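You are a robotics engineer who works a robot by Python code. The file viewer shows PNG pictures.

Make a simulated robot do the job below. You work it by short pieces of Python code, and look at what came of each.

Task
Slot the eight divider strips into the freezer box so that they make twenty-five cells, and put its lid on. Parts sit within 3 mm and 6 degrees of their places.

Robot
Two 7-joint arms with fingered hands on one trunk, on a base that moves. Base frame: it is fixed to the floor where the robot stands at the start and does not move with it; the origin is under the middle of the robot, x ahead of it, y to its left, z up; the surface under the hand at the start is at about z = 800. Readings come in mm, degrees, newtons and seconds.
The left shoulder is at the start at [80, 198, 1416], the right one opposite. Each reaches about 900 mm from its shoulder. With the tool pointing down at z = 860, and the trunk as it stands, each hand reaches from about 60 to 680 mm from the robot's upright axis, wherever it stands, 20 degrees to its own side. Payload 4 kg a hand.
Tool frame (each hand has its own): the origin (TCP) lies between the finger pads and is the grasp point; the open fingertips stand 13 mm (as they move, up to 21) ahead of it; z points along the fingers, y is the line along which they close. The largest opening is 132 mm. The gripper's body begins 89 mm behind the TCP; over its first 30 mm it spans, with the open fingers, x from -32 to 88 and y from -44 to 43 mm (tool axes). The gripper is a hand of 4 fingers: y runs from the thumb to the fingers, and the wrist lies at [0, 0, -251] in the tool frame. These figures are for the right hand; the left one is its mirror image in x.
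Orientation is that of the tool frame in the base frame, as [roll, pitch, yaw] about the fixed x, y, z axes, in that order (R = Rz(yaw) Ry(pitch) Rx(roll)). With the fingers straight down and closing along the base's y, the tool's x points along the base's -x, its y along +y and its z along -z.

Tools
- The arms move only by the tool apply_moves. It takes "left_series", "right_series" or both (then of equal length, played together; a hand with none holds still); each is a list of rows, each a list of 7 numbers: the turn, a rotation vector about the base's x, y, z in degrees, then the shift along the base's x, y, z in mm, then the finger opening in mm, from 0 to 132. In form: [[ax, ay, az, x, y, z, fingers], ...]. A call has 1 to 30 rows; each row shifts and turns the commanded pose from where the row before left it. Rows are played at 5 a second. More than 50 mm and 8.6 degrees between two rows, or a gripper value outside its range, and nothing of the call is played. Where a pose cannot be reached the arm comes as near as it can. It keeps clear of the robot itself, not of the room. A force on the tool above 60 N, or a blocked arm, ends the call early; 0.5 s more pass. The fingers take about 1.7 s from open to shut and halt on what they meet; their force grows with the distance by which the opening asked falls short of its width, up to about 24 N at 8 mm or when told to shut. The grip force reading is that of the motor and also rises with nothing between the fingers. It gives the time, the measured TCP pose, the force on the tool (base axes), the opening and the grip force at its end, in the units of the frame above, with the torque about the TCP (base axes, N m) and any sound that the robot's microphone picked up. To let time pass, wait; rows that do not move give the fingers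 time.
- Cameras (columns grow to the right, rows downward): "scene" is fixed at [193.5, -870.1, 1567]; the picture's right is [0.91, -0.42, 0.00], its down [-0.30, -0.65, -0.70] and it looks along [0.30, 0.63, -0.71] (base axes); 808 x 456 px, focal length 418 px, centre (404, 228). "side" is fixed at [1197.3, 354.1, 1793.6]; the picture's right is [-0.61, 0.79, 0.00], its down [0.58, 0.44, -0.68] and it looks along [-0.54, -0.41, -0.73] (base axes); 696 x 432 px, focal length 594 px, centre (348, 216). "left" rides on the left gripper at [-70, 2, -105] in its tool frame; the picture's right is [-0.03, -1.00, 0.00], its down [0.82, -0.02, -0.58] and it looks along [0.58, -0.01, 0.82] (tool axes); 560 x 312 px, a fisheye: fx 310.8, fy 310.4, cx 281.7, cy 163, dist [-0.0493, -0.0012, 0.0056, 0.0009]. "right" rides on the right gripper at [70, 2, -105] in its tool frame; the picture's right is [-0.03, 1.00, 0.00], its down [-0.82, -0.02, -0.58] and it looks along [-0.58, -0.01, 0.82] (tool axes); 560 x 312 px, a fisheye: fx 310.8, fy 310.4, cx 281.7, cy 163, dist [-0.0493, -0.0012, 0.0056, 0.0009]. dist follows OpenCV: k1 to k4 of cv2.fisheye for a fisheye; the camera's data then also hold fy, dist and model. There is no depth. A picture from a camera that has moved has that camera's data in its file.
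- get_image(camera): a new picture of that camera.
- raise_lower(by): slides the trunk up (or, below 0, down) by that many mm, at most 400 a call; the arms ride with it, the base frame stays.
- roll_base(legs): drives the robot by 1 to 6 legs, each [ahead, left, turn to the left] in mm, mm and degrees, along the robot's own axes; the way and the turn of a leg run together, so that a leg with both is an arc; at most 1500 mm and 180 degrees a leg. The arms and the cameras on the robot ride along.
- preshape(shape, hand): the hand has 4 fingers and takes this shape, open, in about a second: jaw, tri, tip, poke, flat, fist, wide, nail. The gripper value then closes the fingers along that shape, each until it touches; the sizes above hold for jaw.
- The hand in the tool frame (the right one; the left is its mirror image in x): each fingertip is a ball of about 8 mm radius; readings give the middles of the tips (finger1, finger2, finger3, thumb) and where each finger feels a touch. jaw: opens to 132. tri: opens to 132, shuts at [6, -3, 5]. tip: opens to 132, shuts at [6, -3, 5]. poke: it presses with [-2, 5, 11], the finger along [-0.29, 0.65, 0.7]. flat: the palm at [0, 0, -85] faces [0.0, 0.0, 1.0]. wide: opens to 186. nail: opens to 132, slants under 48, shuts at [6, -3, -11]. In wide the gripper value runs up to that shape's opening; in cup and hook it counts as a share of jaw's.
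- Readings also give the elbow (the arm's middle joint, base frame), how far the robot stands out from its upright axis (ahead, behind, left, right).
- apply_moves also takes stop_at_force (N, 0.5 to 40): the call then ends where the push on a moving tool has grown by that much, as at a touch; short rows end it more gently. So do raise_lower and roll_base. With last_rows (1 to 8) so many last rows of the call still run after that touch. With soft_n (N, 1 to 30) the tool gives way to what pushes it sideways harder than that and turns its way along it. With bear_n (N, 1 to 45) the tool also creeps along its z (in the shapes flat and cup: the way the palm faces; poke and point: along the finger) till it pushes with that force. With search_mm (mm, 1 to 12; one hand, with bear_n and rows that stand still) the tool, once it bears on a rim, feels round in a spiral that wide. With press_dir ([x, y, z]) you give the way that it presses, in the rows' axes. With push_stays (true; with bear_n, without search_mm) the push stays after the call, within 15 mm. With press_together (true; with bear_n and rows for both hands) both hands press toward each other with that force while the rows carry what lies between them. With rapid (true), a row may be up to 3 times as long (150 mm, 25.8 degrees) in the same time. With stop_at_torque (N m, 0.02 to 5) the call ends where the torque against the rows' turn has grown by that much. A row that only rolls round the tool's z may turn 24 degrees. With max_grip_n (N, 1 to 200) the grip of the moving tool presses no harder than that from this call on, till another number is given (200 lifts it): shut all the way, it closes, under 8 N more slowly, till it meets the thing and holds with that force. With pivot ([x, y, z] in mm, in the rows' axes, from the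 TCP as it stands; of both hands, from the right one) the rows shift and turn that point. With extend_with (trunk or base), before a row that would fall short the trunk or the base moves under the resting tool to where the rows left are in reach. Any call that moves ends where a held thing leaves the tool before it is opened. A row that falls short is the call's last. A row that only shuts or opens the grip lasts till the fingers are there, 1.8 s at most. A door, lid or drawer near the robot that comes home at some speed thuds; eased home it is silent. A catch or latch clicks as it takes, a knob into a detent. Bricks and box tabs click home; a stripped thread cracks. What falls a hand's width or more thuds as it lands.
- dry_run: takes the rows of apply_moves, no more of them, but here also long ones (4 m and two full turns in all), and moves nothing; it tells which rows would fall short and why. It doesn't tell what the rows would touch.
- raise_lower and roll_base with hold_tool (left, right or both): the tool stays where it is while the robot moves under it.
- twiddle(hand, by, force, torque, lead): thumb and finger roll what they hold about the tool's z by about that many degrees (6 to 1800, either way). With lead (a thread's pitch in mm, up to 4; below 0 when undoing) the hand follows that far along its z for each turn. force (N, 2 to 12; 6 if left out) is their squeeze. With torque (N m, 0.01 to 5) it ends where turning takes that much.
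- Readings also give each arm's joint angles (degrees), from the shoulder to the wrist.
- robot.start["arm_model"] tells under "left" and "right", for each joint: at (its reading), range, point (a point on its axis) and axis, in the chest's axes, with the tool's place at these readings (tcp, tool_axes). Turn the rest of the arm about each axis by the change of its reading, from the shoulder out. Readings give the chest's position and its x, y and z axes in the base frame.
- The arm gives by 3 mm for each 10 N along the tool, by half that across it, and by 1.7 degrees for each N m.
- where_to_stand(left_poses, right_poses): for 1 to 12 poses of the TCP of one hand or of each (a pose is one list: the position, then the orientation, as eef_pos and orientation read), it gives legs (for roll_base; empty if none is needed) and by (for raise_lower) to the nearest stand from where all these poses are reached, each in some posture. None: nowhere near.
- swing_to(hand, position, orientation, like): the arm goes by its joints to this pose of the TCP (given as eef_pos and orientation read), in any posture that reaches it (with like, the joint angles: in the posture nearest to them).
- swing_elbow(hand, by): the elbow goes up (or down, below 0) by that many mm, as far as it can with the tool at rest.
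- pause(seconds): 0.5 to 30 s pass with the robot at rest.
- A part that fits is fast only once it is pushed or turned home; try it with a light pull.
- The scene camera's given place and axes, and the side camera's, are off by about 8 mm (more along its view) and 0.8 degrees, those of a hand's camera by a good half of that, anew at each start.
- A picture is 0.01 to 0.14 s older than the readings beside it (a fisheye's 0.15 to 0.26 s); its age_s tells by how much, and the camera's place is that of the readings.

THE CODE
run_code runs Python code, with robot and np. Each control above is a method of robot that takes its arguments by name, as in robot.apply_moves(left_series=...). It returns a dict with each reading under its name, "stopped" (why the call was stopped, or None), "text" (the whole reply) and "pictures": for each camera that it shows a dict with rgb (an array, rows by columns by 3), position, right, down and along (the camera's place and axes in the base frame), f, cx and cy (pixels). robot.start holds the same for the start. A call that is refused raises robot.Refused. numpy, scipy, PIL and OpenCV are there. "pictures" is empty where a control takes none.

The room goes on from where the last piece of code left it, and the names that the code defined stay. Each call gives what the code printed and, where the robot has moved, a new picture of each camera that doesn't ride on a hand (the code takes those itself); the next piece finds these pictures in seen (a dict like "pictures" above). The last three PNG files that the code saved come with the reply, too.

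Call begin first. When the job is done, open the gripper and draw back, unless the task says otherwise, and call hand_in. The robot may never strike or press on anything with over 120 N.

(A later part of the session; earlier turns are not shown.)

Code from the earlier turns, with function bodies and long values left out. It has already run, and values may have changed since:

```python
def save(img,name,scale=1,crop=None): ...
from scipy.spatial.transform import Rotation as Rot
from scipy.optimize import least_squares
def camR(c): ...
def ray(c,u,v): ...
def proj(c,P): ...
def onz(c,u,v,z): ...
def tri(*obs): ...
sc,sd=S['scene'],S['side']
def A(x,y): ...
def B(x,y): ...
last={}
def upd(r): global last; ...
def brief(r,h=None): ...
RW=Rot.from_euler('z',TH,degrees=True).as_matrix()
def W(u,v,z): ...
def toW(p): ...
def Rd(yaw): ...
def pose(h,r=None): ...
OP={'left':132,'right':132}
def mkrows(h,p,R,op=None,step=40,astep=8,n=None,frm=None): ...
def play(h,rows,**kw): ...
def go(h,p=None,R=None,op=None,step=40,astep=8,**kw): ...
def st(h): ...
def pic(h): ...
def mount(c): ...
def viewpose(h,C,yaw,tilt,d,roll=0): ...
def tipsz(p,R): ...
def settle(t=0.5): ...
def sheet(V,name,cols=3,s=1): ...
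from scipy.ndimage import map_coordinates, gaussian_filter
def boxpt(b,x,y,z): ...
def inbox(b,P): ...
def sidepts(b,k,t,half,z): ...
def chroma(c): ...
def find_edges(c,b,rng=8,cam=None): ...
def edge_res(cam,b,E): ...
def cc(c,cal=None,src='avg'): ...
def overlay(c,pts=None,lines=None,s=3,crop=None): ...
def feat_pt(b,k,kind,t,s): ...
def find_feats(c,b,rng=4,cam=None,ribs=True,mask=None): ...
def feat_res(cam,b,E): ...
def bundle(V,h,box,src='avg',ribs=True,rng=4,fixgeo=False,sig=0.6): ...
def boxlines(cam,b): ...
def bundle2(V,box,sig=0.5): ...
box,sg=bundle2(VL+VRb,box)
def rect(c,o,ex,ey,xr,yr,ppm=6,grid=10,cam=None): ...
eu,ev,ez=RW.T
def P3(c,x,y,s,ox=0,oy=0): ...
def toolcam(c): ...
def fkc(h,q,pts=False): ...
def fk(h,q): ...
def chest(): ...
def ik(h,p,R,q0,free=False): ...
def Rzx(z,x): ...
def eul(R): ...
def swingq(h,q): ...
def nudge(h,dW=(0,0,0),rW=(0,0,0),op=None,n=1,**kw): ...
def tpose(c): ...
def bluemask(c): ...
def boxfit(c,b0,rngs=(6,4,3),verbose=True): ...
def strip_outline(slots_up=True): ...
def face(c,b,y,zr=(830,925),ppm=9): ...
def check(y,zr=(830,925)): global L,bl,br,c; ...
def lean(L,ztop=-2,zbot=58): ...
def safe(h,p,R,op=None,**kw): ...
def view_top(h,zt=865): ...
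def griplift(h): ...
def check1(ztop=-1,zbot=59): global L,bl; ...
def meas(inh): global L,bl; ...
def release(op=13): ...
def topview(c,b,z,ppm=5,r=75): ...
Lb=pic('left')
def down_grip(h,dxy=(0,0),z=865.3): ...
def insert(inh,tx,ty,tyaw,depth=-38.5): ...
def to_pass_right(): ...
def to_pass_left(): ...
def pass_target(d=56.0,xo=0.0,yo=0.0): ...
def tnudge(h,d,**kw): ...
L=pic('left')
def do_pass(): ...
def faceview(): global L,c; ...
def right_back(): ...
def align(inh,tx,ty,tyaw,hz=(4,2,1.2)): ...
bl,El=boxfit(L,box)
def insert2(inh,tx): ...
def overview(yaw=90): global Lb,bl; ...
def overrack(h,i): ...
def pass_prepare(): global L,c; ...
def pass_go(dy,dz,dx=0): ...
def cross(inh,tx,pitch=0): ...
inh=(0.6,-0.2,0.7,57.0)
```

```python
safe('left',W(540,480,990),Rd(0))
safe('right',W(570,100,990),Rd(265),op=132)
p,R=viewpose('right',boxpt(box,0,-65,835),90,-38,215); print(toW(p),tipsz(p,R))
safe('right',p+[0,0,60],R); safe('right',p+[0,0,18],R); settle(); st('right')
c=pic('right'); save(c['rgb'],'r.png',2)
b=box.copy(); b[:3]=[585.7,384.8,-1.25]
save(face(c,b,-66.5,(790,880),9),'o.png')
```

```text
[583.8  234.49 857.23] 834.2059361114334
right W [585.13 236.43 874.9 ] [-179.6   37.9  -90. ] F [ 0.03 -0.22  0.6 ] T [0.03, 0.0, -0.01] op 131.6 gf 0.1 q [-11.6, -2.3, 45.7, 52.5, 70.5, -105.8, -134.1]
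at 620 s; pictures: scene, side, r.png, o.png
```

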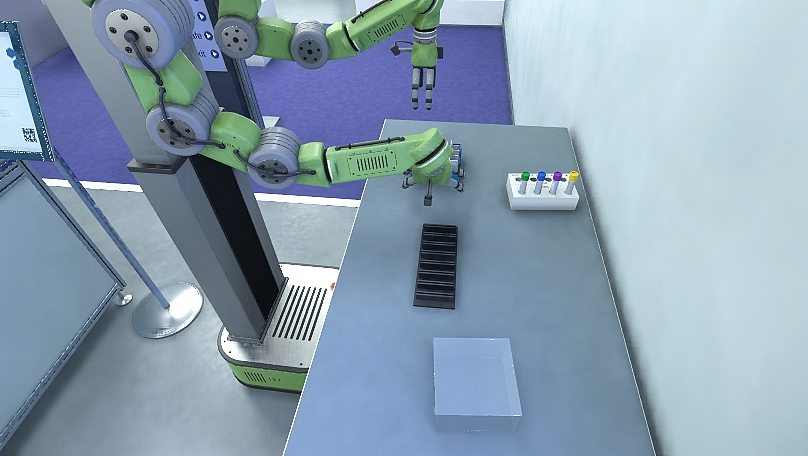

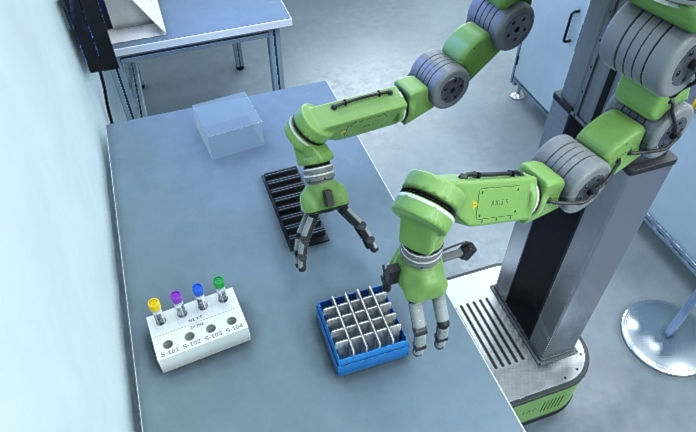

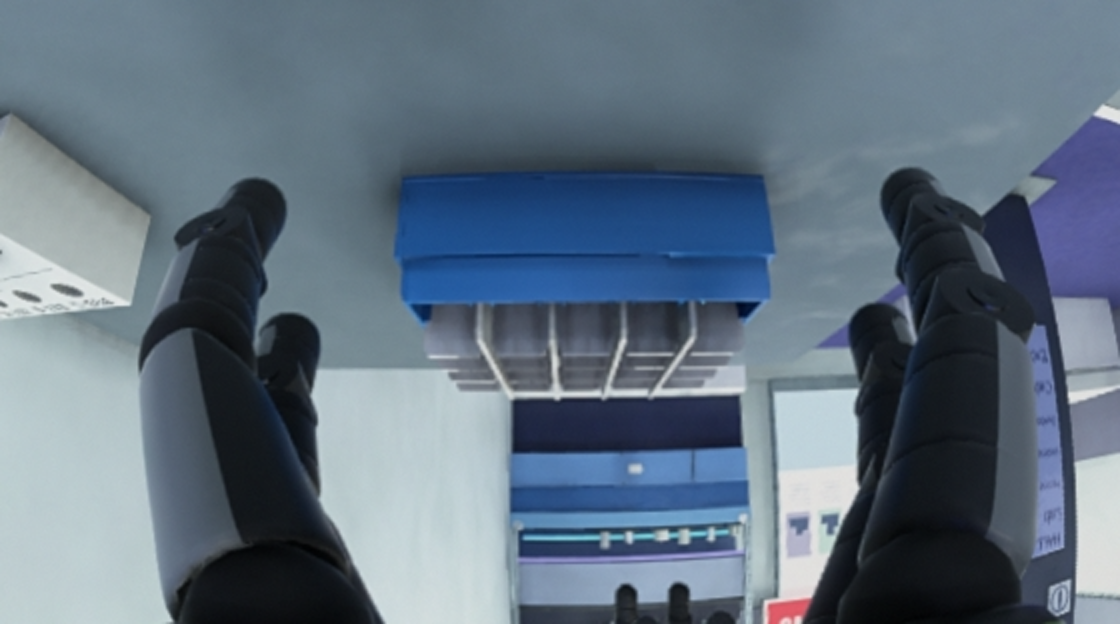

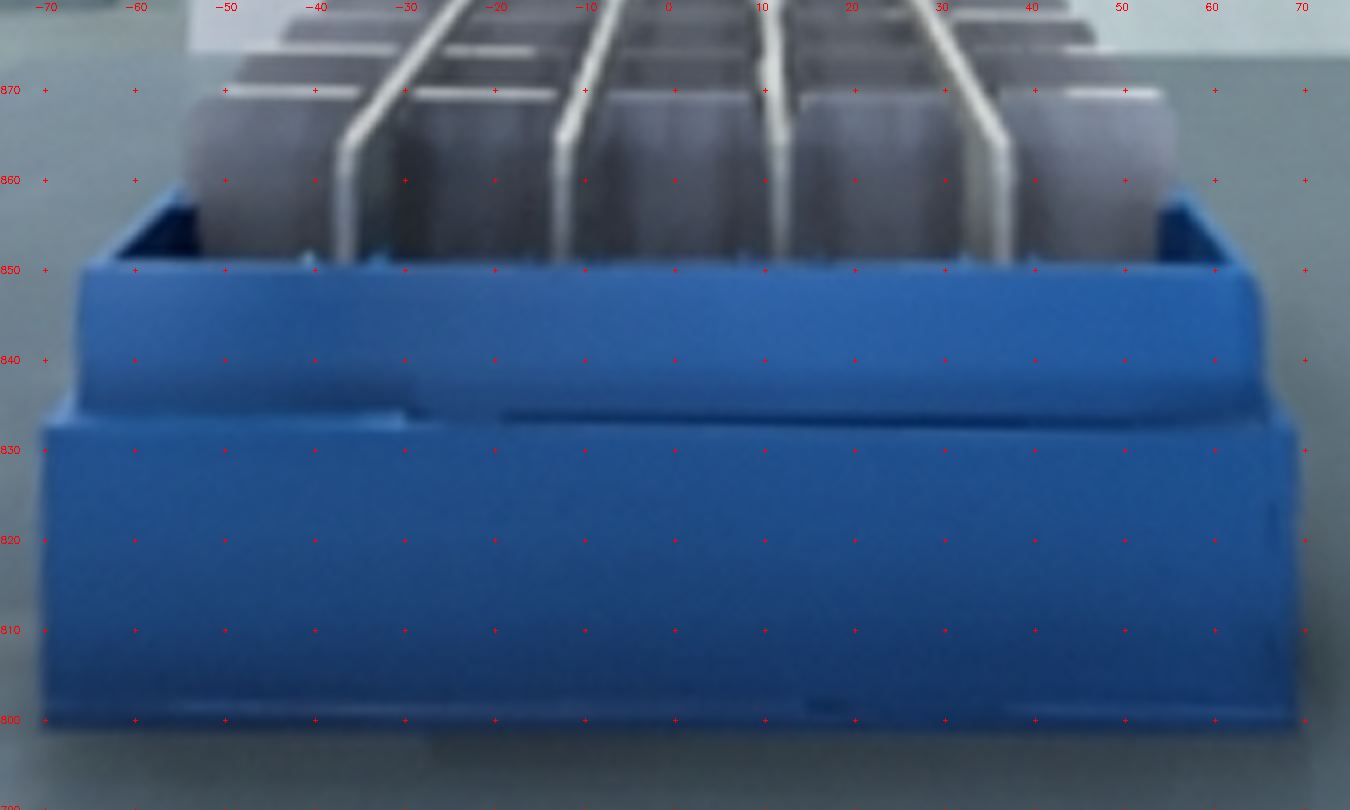

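```python
safe('right',pose('right')[0]+[0,0,80],pose('right')[1])
safe('right',W(570,60,1000),Rd(265)); safe('right',W(570,-40,1000),Rd(186))
r=upd(robot.roll_base(legs=[[15,-250,0]])); print(r['stopped'],r['robot x, y, heading'],toW(r['chest position'])); st('right'); st('left')
VD=[]
CL=W(697,-286,875)
for yaw,tilt,d in [(6,5,240),(6,-15,270),(51,5,240),(96,0,250)]:
    p,R=viewpose('right',CL,yaw,tilt,d); assert tipsz(p,R)>910,tipsz(p,R)
    safe('right',p,R); settle(); st('right'); VD.append(pic('right'))
sheet(VD,'l.png',2,1.6)
```

```text
None [37.2, -95.0, -33.8] [  85.97  -61.5  1338.6 ]
right W [ 580.87 -292.77 1002.4 ] [-179.7   -0.1 -174.3] F [-0.03  0.22  0.5 ] T [-0.01, -0.02, -0.01] op 131.6 gf 0.1 q [3.8, -15.9, 89.4, 40.5, 62.1, -150.8, -37.8]
left W [553.02 225.83 991.2 ] [-179.7   -0.1   -0.4] F [ 0.88 -0.26 -1.2 ] T [0.0, -0.01, 0.01] op 110.6 gf 0.0 q [13.6, -22.5, 88.0, 49.8, 64.9, -153.9, -38.4]
right W [ 636.66 -291.47  970.  ] [-180.    -5.1 -174.2] F [-0.44  0.31  0.1 ] T [-0.01, 0.05, 0.02] op 131.6 gf 0.1 q [3.1, 7.6, 69.6, 29.3, 56.9, -144.8, -42.0]
right W [ 585.38 -295.68  965.2 ] [ 179.8   15.3 -173.9] F [ 0.02 -0.58  0.6 ] T [0.01, 0.0, 0.0] op 131.6 gf 0.1 q [6.9, -27.7, 75.7, 68.7, 49.1, -127.2, -57.0]
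right W [ 658.19 -332.34  970.1 ] [-179.8   -5.1 -129. ] F [-0.36  0.    0.3 ] T [0.03, -0.03, -0.02] op 131.6 gf 0.1 q [5.8, 13.7, 58.4, 36.9, 53.0, -145.0, -91.3]
right W [ 703.09 -360.17  975.1 ] [-179.8    0.2  -83.9] F [ 0.04  0.86 -2.  ] T [-0.03, 0.0, 0.03] op 131.6 gf 0.1 q [10.4, 28.7, 39.3, 42.4, 56.0, -142.3, -141.3]
at 639 s; pictures: scene, side, l.png
```

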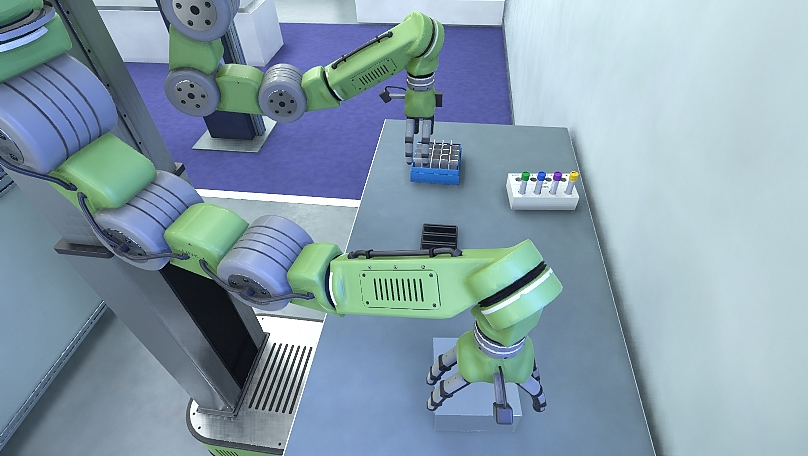

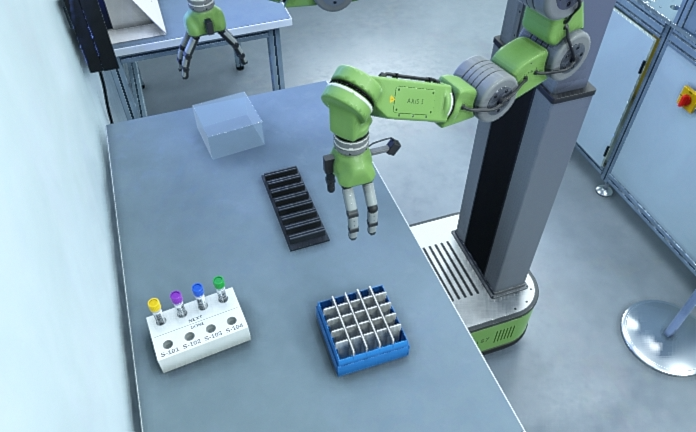

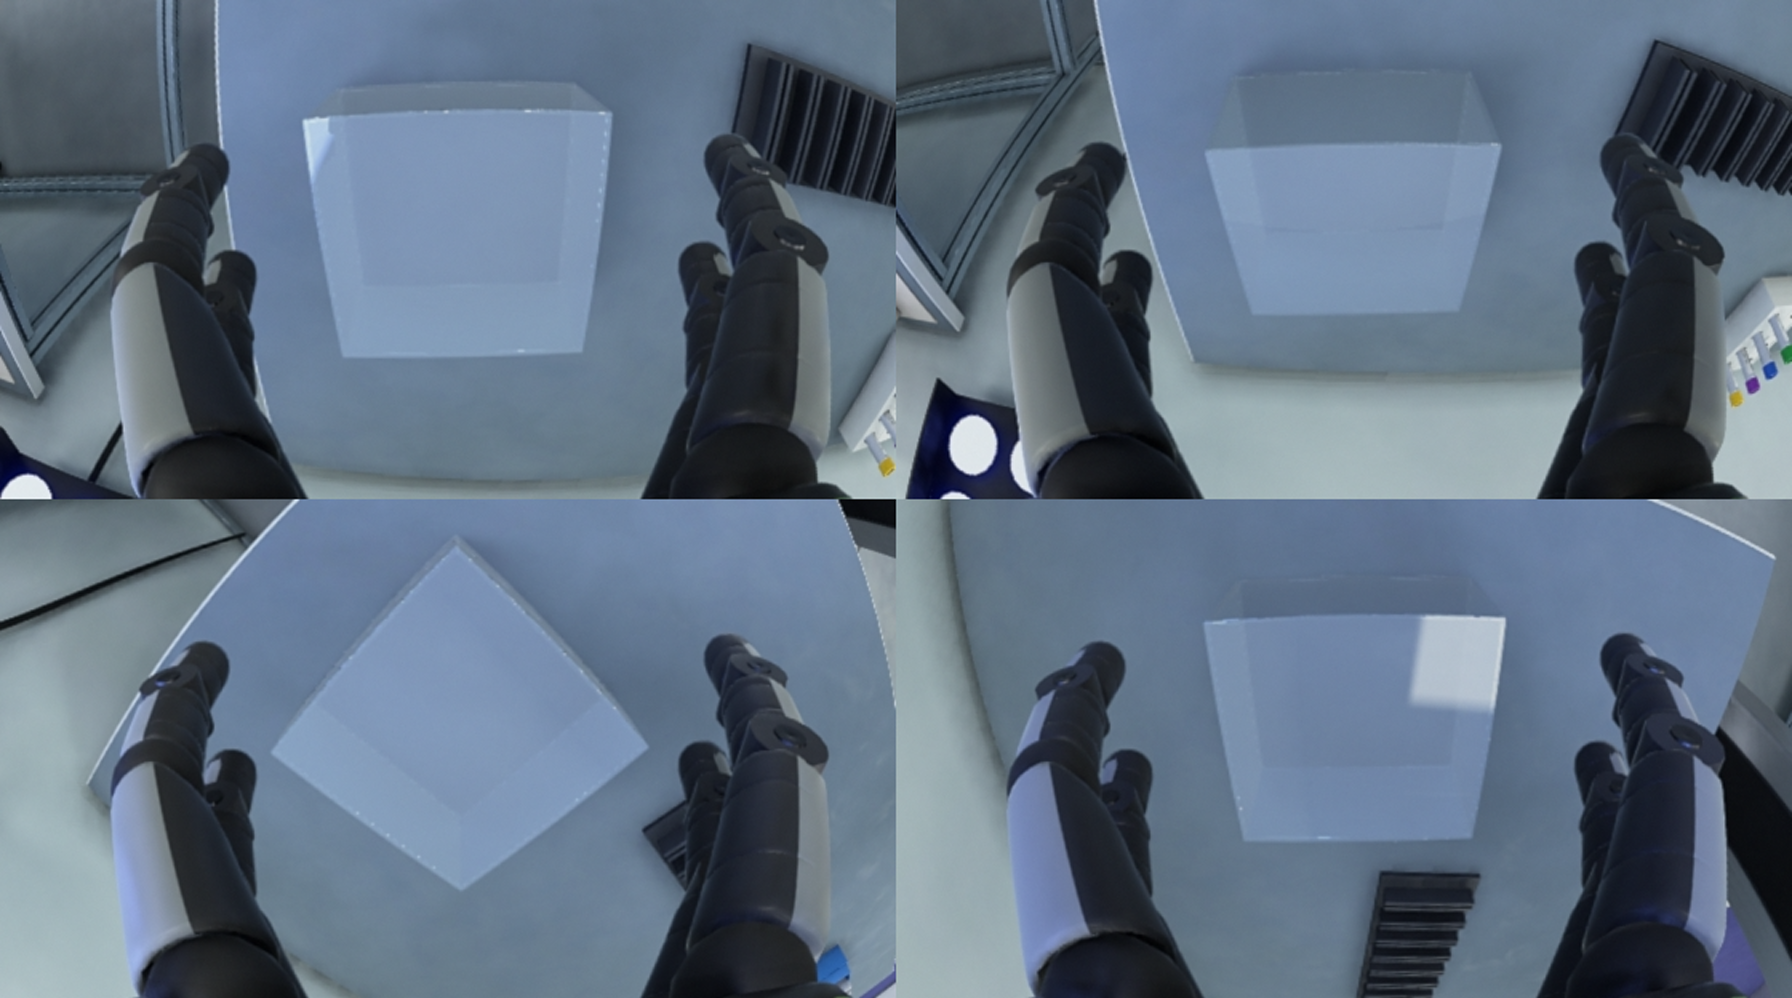

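```python
def lid_feats(c,b,rng=5,cam=None,ts=None,sides=range(4)):
    cam=cam or cc(c); im=c['rgb'].astype(float).mean(2); out=[]
    s=np.arange(-rng-2,rng+2.01,.25)
    for k in sides:
        for t in (np.linspace(-60,60,21) if ts is None else ts):
            p,p2,p3=proj(cam,[sidepts(b,k,t,b[4],b[3]),sidepts(b,k,t+1,b[4],b[3]),sidepts(b,k,t,b[4]+1,b[3])])
            tg=(p2-p)/np.linalg.norm(p2-p); n=np.array([tg[1],-tg[0]]); n*=np.sign(n@(p3-p))
            q=p+s[:,None]*n
            if q.min()<3 or q[:,0].max()>556 or q[:,1].max()>308: continue
            v=np.median([map_coordinates(im,(q+j*tg).T[::-1],order=1) for j in(-3,-2,-1,0,1,2,3)],0)
            if v.min()<70: continue
            g=-np.gradient(gaussian_filter(v,2)); j=8+np.argmax(g[8:-8])
            if j==8 or j==len(s)-9 or g[j]<0.8: continue
            w=np.maximum(g[j-6:j+7]-0.5*g[j],0); sj=(w*s[j-6:j+7]).sum()/w.sum()
            out.append((k,0,t,0,*(p+sj*n),*n))
    return np.array(out)
cs=[cc(v) for v in VD]
def Q(i,x,y): return P3(cs[i],x,y,1.6,896*(i%2),499.2*(i//2))
cor=[tri(Q(0,304,120),Q(1,1206,151),Q(2,457,548),Q(3,1505,617)),tri(Q(0,612,112),Q(1,1501,143),Q(2,648,747),Q(3,1473,837)),tri(Q(0,583,351),Q(1,1460,310),Q(2,462,890),Q(3,1245,840)),tri(Q(0,343,357),Q(1,1252,314),Q(2,272,751),Q(3,1204,622))]
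for p,e in cor: print(toW(p),e)
Cn=np.array([toW(p) for p,e in cor]); d=Cn[3]-Cn[0]
lid=np.array([*Cn.mean(0)[:2],np.degrees(np.arctan2(d[1],d[0])),Cn[:,2].mean(),np.linalg.norm(d)/2,25,4])
for rng in(4,3):
    Es=[lid_feats(c,lid,rng) for c in VD]
    def f(x):
        o=[feat_res(cc({**c,'dp':x[5+3*i:8+3*i]}),np.r_[x[:5],25,4],E)/0.4 for i,(c,E) in enumerate(zip(VD,Es))]
        o=np.concatenate(o); return np.r_[np.sign(o)*np.sqrt(np.log1p(o*o))*.6,x[5:]/.5]
    s=least_squares(f,np.r_[lid[:5],np.zeros(12)]); lid[:5]=s.x[:5]; print(lid,[len(E) for E in Es],s.x[5:])
ey=boxpt(lid,0,1,0)-boxpt(lid,0,0,0)
save(rect(VD[1],boxpt(lid,-lid[4],0,0),ey,ez,(-80,80),(790,885),7),'o.png')
```

```text
[ 636.91 -361.51  871.87] [0.3, 0.2, 1.3, 1.3]
[ 622.5  -224.61  872.04] [0.6, 0.8, 1.4, 1.3]
[ 759.74 -210.51  872.21] [0.3, 0.7, 0.4, 0.8]
[ 773.29 -348.25  872.48] [0.6, 0.3, 0.9, 0.6]
[ 698.46 -286.52    5.65  872.16   69.29   25.      4.  ] [84, 84, 83, 84] [-0.07  0.23  0.07  0.35 -0.11 -0.26 -0.74 -0.25  0.28  0.45  0.13 -0.1 ]
[ 698.46 -286.53    5.66  872.18   69.28   25.      4.  ] [84, 84, 83, 84] [-0.07  0.23  0.08  0.35 -0.11 -0.25 -0.73 -0.24  0.26  0.45  0.12 -0.09]
at 639 s; pictures: o.png
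```

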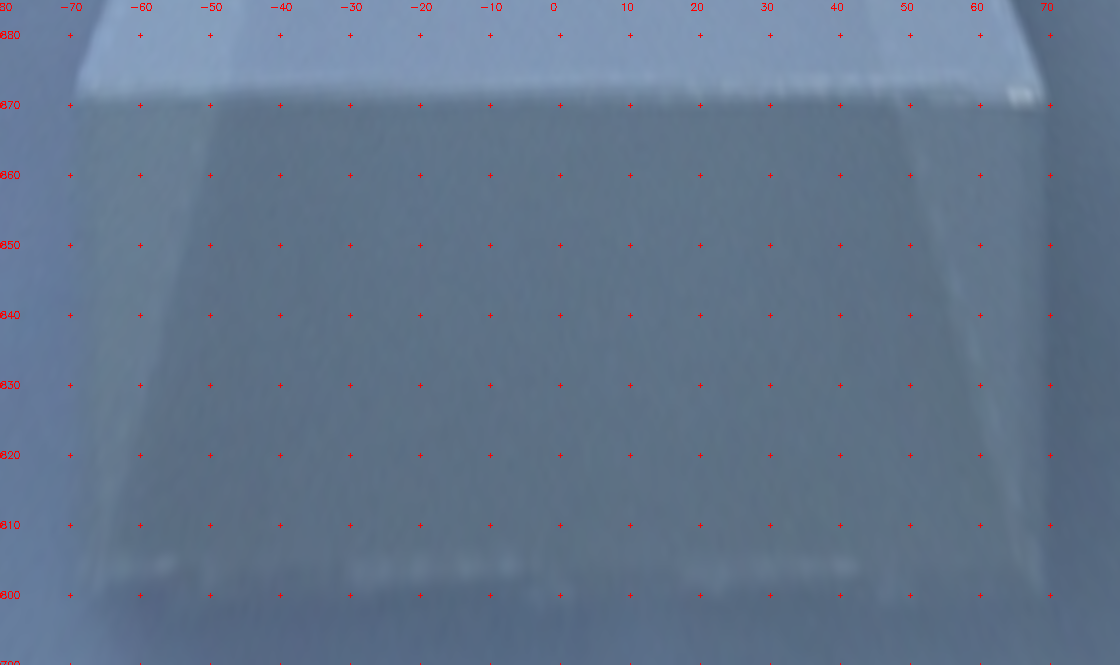

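```python
safe('right',W(630,-286,1000),Rd(270))
r=upd(robot.preshape(shape='wide',hand='right')); OP['right']=186; print(r['right_opening'],r['right_fingertips'])
nudge('right',op=138); settle(1.0); print(last['right_opening'],last['right_fingertips'])
p,R=viewpose('left',W(630,-286,1025),-90,-52,300); print(toW(p))
safe('left',W(600,100,1020),Rd(-80)); safe('left',p,R,op=132); settle(); st('left')
L=pic('left'); pr,Rr_=pose('right')
save(rect(L,pr+Rr_@[-18,0,0],Rr_@[0,1,0],Rr_@[0,0,-1],(-100,100),(-25,100),6),'o.png')
```

```text
186.0 [[18.6, 101.7, -12.1], [-18.3, 101.7, -11.8], [-17.8, -102.0, -12.1], [17.7, -101.1, -14.3]]
134.8 [[18.7, 77.2, 4.1], [-17.9, 77.6, 4.0], [-17.8, -76.7, 4.3], [17.8, -76.6, 3.9]]
[ 627.8  -112.36 1029.83]
left W [ 626.86 -110.4  1030.8 ] [-179.8  -52.5  -90.1] F [-0.03 -0.14  0.1 ] T [-0.03, 0.0, -0.03] op 131.8 gf 0.1 q [-5.5, -0.5, 57.7, 49.4, 91.5, -117.1, -124.1]
at 651 s; pictures: scene, side, o.png
```

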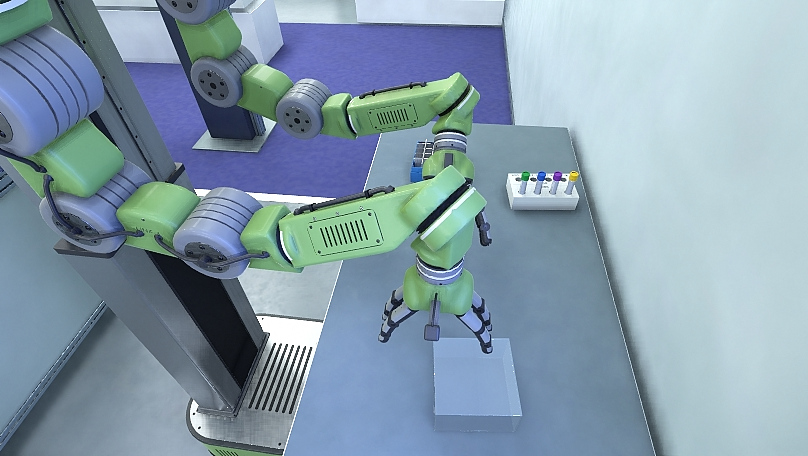

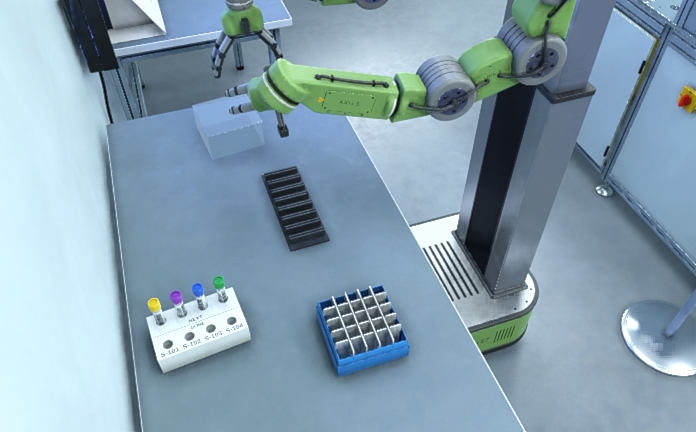

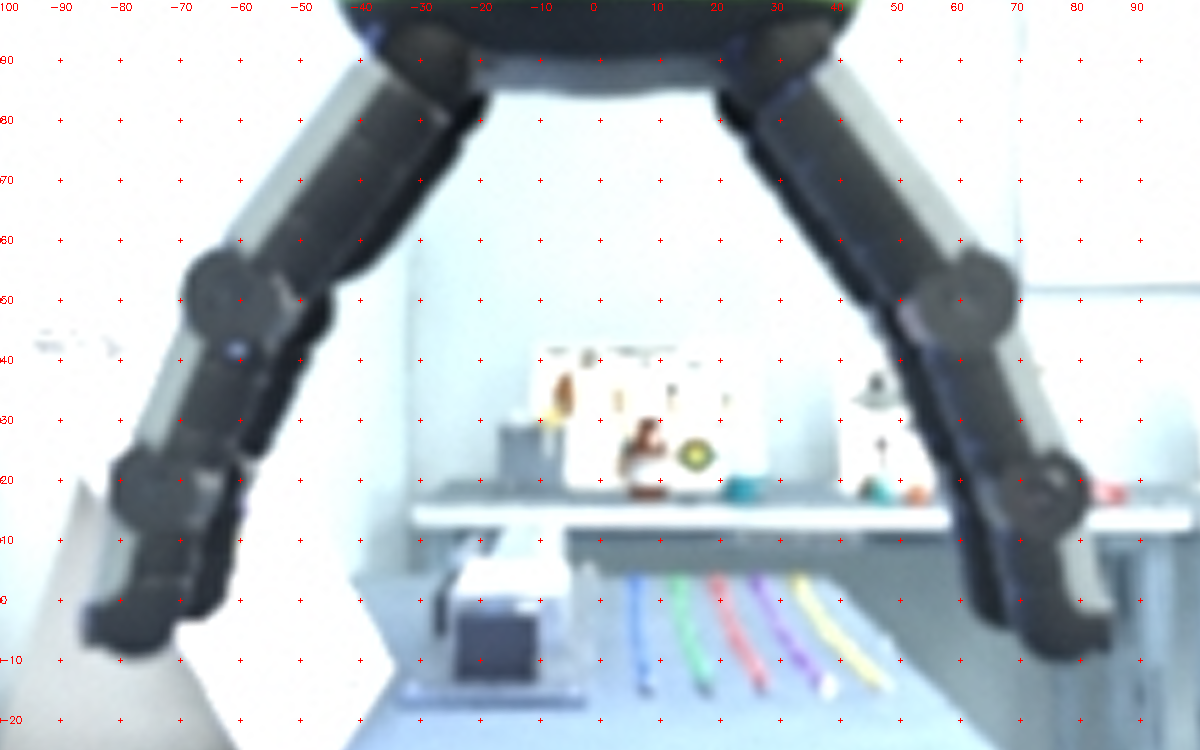

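```python
safe('left',W(590,110,1020),Rd(-80)); safe('left',W(560,230,1000),Rd(0))
Rl_=Rd(180+lid[2])
safe('right',boxpt(lid,0,0,960),Rl_,op=165)
safe('right',boxpt(lid,0,0,895),Rl_); settle(1.0); st('right'); print(last['right_fingertips'])
def lidfit(c,b0,rngs=(5,3),sides=range(4)):
    b=b0.copy(); cam=cc(c)
    for rng in rngs:
        E=lid_feats(c,b,rng,cam,sides=sides)
        def f(x):
            bb=b.copy(); bb[:4]=x; r=feat_res(cam,bb,E)/0.3
            return np.r_[np.sign(r)*np.sqrt(np.log1p(r*r)),(x-b0[:4])/np.array([3,3,1.5,.7])]
        s=least_squares(f,b[:4]); b[:4]=s.x
    print('lid',b[:4],len(E),int((abs(feat_res(cam,b,E))<.6).sum()))
    return b,E
c=pic('right'); l2,E=lidfit(c,lid); pr,Rr_=tpose(c); print('tool in lid',inbox(l2,pr)-[0,0,l2[3]],Rot.from_matrix(RW.T@Rr_).as_euler('xyz',degrees=True))
save(overlay(c,E[:,4:6],boxlines(cc(c),l2),2),'r.png')
```

```text
right W [ 699.66 -288.24  894.5 ] [-179.7   -0.1 -174.4] F [ 0.05 -0.44 -0.3 ] T [-0.03, -0.01, -0.02] op 164.7 gf 0.1 q [2.6, 21.1, 47.0, 26.7, 38.4, -116.1, -60.0]
[[18.6, 90.4, -5.0], [-18.1, 89.6, -5.3], [-17.5, -90.4, -5.6], [17.8, -91.0, -4.6]]
lid [ 699.76 -285.88    5.54  872.16] 61 61
tool in lid [ 0.31 -2.36 22.38] [-179.73   -0.13 -174.43]
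at 661 s; pictures: scene, side, r.png
```

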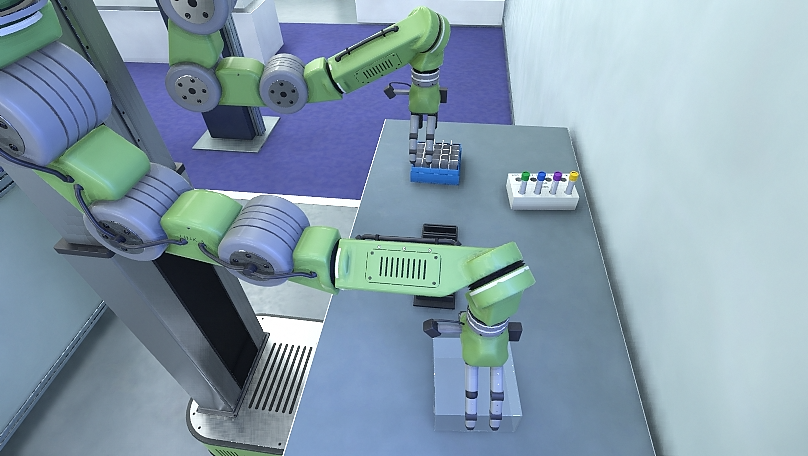

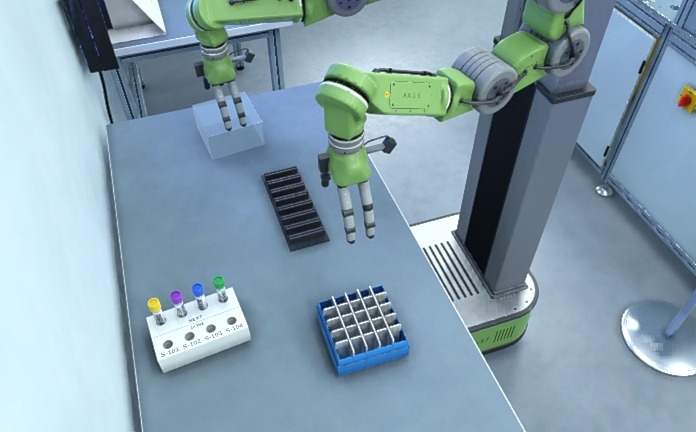

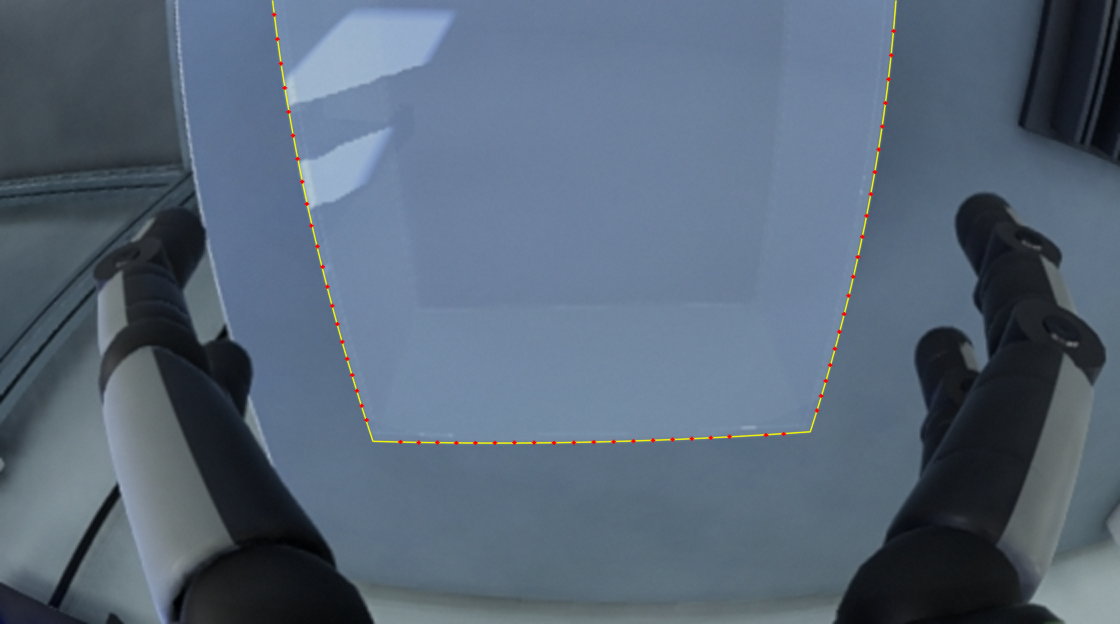

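```python
r=nudge('right',(-0.3,2.2,-31.5),(-0.25,0,0),n=6,stop_at_force=4); settle(); st('right')
nudge('right',op=148); settle()
def lidinhand(c,b0=None,rngs=(6,3)):
    pr,Rr_=tpose(c)
    if b0 is None:
        b0=lid.copy(); q=toW(pr+Rr_@LH[:3]); xw=RW.T@Rr_[:,0]; b0[:2]=q[:2]; b0[3]=q[2]; b0[2]=np.degrees(np.arctan2(-xw[1],-xw[0]))+LH[3]
    b,E=lidfit(c,b0,rngs); xw=RW.T@Rr_[:,0]
    o=np.r_[(boxpt(b,0,0,b[3])-pr)@Rr_,(b[2]-np.degrees(np.arctan2(-xw[1],-xw[0]))+180)%360-180]
    print('lid top centre in tool, yaw',o); return o,b,E
c=pic('right'); LH,b,E=lidinhand(c,l2)
nudge('right',op=120); settle(1.0); print(last['text'][last['text'].find('right_eef'):last['text'].find('right_joint')])
c=pic('right'); LH,b,E=lidinhand(c)
nudge('right',(0,0,15),n=3); settle(1.0); st('right'); print(last.get('right_touch'),last['right_mean force'])
c=pic('right'); LH,b,E=lidinhand(c)
save(overlay(c,E[:,4:6],boxlines(cc(c),b),2),'r.png')
```

```text
right W [ 698.16 -286.11  863.1 ] [-179.7   -0.1 -174.4] F [-0.86 -0.32 -0.1 ] T [0.0, 0.01, -0.02] op 164.7 gf 0.0 q [2.4, 22.4, 41.7, 26.6, 35.4, -110.4, -62.8]
lid [ 698.91 -285.91    5.76  872.47] 53 53
lid top centre in tool, yaw [ 0.43  0.3  -8.68  0.11]
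right_eef_pos: [430.0, -620.6, 864.5]
right_orientation: [-179.6, -0.1, 152.6]
right_wrist_force: [0.8, 0.4, 0.5]
right_mean force: [0.26, 0.33, 0.85]
right_ft_torque: [-0.02, 0.05, -0.01]
right_opening: 126.7
right_finger_force: 19.7
right_shape: wide
right_fingertips: [[18.5, 74.9, 3.2], [-18.0, 75.4, 3.3], [-18.0, -75.5, 2.7], [18.4, -76.2, 3.2]]
right_touch: [[17.8, 68.6, -9.3], [-18.3, 69.1, -10.5], [-18.0, -69.7, -9.1], [18.5, -70.2, -8.9]]

lid [ 698.61 -285.91    5.73  872.44] 44 43
lid top centre in tool, yaw [ 0.76  0.26 -8.28  0.08]
right W [ 699.99 -286.36  878.8 ] [-179.6   -0.1 -174.4] F [-0.54 -0.83 -1.5 ] T [0.0, 0.0, -0.01] op 126.7 gf 20.2 q [2.3, 21.8, 44.4, 26.5, 36.9, -113.2, -61.3]
[[17.6, 68.8, -9.4], [-18.0, 69.6, -10.3], [-18.5, -70.0, -7.6], [18.4, -69.6, -8.3]] [0.11, -0.18, -1.1]
lid [ 699.8  -285.5     5.6   886.49] 43 43
lid top centre in tool, yaw [ 0.73  0.42 -7.99  0.01]
at 670 s; pictures: scene, side, r.png
```

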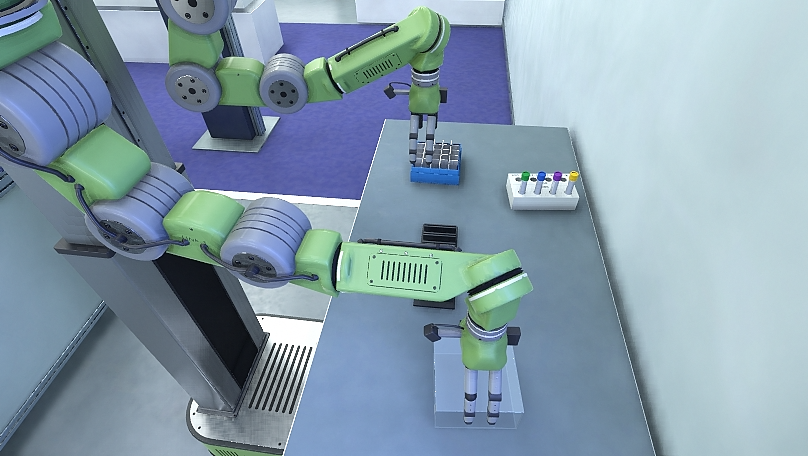

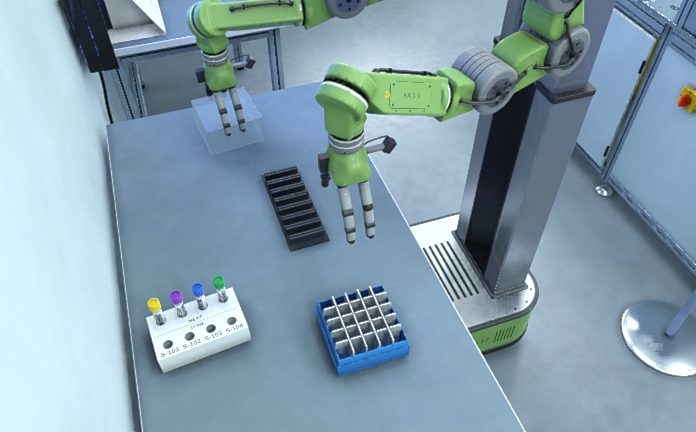

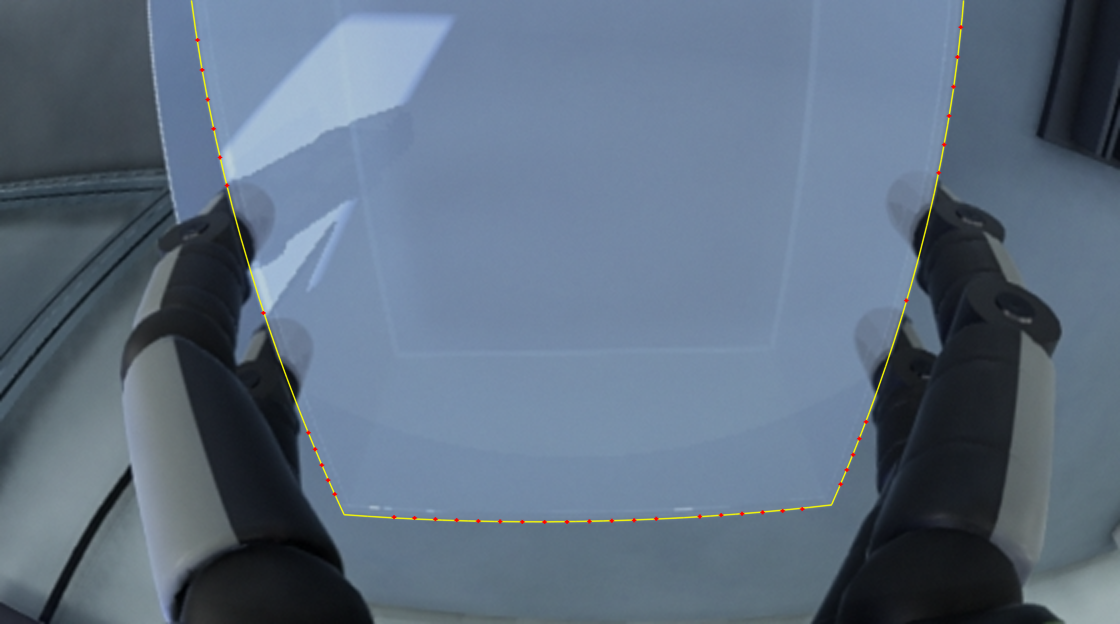

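```python
print('sign',toW(onz(sc,255,152,0)),toW(onz(sc,195,150,0)))
nudge('right',(0,0,80),n=6)
safe('right',W(600,-200,965),Rd(180),step=20,astep=3); settle(1.0)
c=pic('right'); LH,b,E=lidinhand(c); print(last.get('right_touch'))
r=upd(robot.roll_base(legs=[[0,420,0]])); print(r['stopped'],r['robot x, y, heading'],toW(r['chest position'])); settle(); st('right'); st('left')
c=pic('right'); LH,b,E=lidinhand(c); print(last.get('right_touch'))
save(overlay(c,E[:,4:6],boxlines(cc(c),b),2),'r.png')
```

```text
sign [-612.   1438.54    0.  ] [-1001.77  1406.18     0.  ]
lid [ 600.72 -197.9     0.29  973.54] 39 31
lid top centre in tool, yaw [ 0.41  1.34 -8.02 -0.  ]
[[17.8, 68.3, -8.8], [-17.2, 69.6, -8.6], [-18.4, -69.7, -8.0], [17.2, -69.3, -7.5]]
None [269.5, 256.7, -33.2] [  89.16  360.64 1344.3 ]
right W [605.79 224.81 966.4 ] [-180.    -0.1 -179.2] F [-0.1   1.25 -0.8 ] T [-0.01, 0.02, -0.02] op 126.7 gf 20.1 q [-8.0, -11.5, 86.1, 31.2, 49.8, -134.1, -33.2]
left W [ 561.67  655.93 1000.4 ] [-179.8    0.5    0.1] F [-0.21  0.7   0.3 ] T [-0.04, 0.01, 0.02] op 131.8 gf 0.0 q [13.6, -20.7, 91.2, 42.7, 61.3, -149.8, -41.7]
lid [605.19 225.69   0.48 974.38] 31 24
lid top centre in tool, yaw [ 0.25  0.59 -8.01 -0.23]
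[[18.0, 68.9, -8.9], [-17.7, 69.9, -8.6], [-17.9, -70.6, -8.5], [17.5, -69.2, -7.9]]
at 679 s; pictures: scene, side, r.png
```

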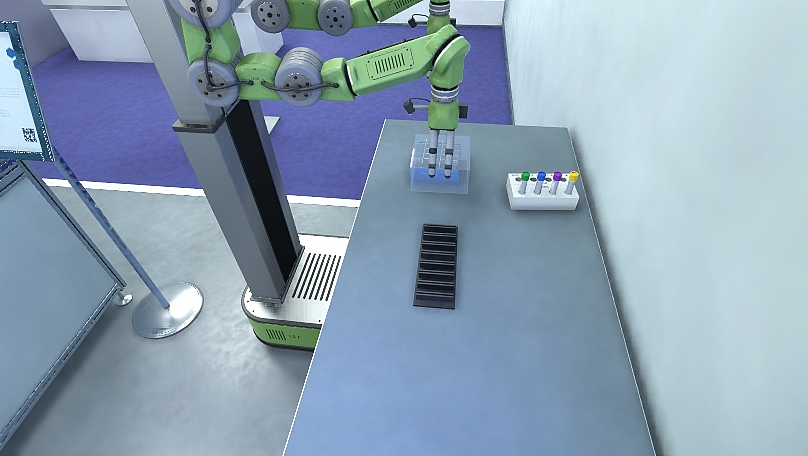

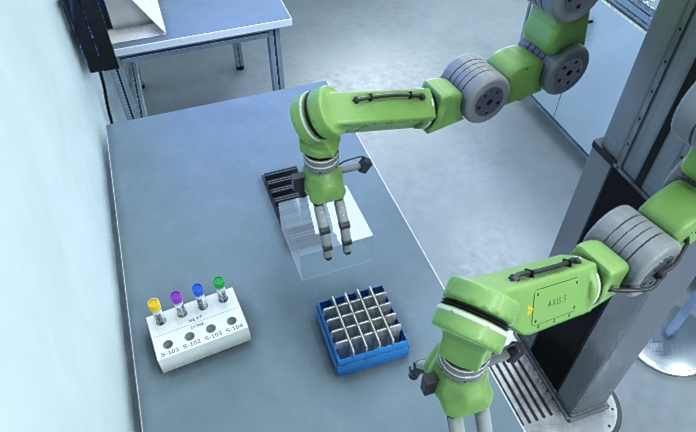

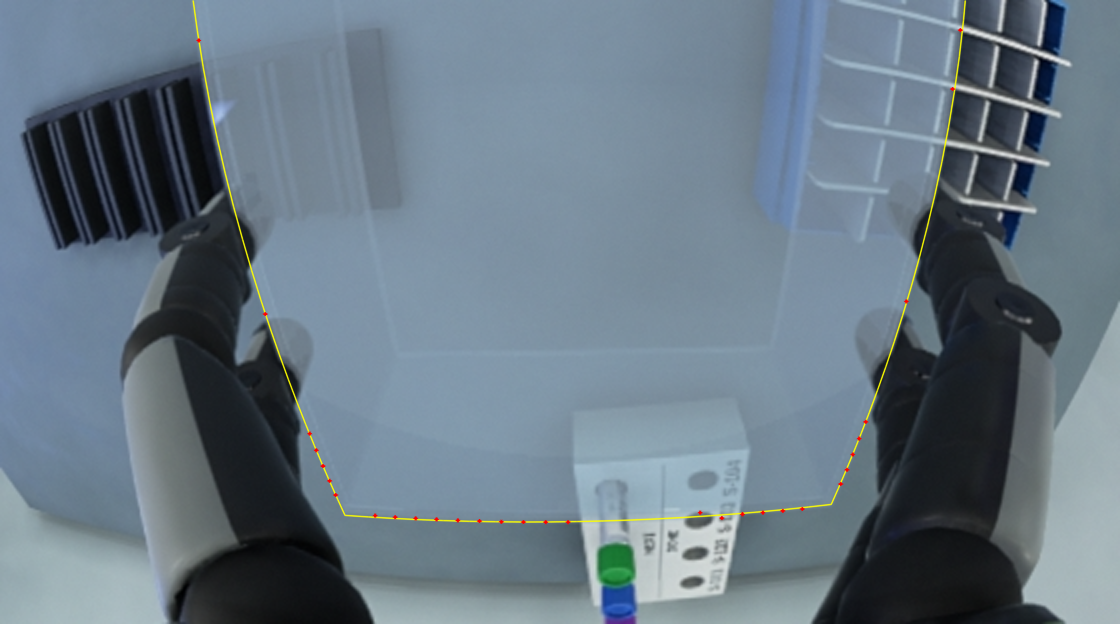

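```python
p,R=viewpose('left',boxpt(box,0,0,850),-90,0,235); print(toW(p))
safe('left',p+W(0,60,50),R); safe('left',p,R); settle(); st('left')
Lb=pic('left'); bl,El=boxfit(Lb,box); box[:3]=bl[:3]
p,R=viewpose('left',boxpt(box,0,66,855),-90,-35,230); print(toW(p),tipsz(p,R))
safe('left',p+W(0,0,40),R); safe('left',p,R); settle(); st('left')
Lside=pic('left')
Rpick=RW@Rot.from_euler('xyz',[-179.65,-0.1,-174.4],degrees=True).as_matrix()
dn=Rpick.T@np.array([0,0,-1.]); LB=np.array([0.6,0.4,-8.0])+72*dn; print(LB)
Rplace=Rot.from_euler('z',box[2]-5.7,degrees=True).as_matrix()@Rpick
safe('right',boxpt(box,0,0,895)-Rplace@LB,Rplace,step=20)
safe('right',boxpt(box,0,0,869)-Rplace@LB,Rplace,step=10); settle(); st('right')
L=pic('left'); c=pic('right')
save(np.vstack([L['rgb'],c['rgb']]),'l.png',2)
pr,Rr_=tpose(c); print(inbox(box,pr+Rr_@LB))
save(face(L,box,69,(795,945),7),'o.png')
```

```text
[584.92 451.03 936.76]
left W [584.52 450.54 936.5 ] [-179.9    0.   -90.1] F [-0.49  0.39  0.3 ] T [0.0, 0.01, -0.03] op 131.8 gf 0.1 q [-14.6, -10.9, 68.4, 50.8, 53.0, -138.7, -112.3]
left box [585.11 384.1   -1.27 850.36] n 66 good 61 sd [0.06 0.08 0.06 0.14]
[585.35 548.87 886.76] 864.338376622476
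left W [583.71 549.1  886.4 ] [-179.9  -34.7  -89.9] F [-0.   -0.36  0.2 ] T [-0.02, -0.01, 0.01] op 131.8 gf 0.0 q [17.8, -8.3, 58.4, 46.7, 83.6, -133.5, -141.4]
[ 0.47  0.84 64.  ]
right W [584.13 383.39 934.4 ] [-179.4   -0.4  178.5] F [-0.24 -1.11 -0.7 ] T [-0.01, -0.01, 0.01] op 126.3 gf 18.8 q [-27.9, -2.1, 77.9, 24.6, 44.0, -126.0, -16.5]
[ -1.45  -0.78 870.5 ]
at 693 s; pictures: scene, side, l.png, o.png
```

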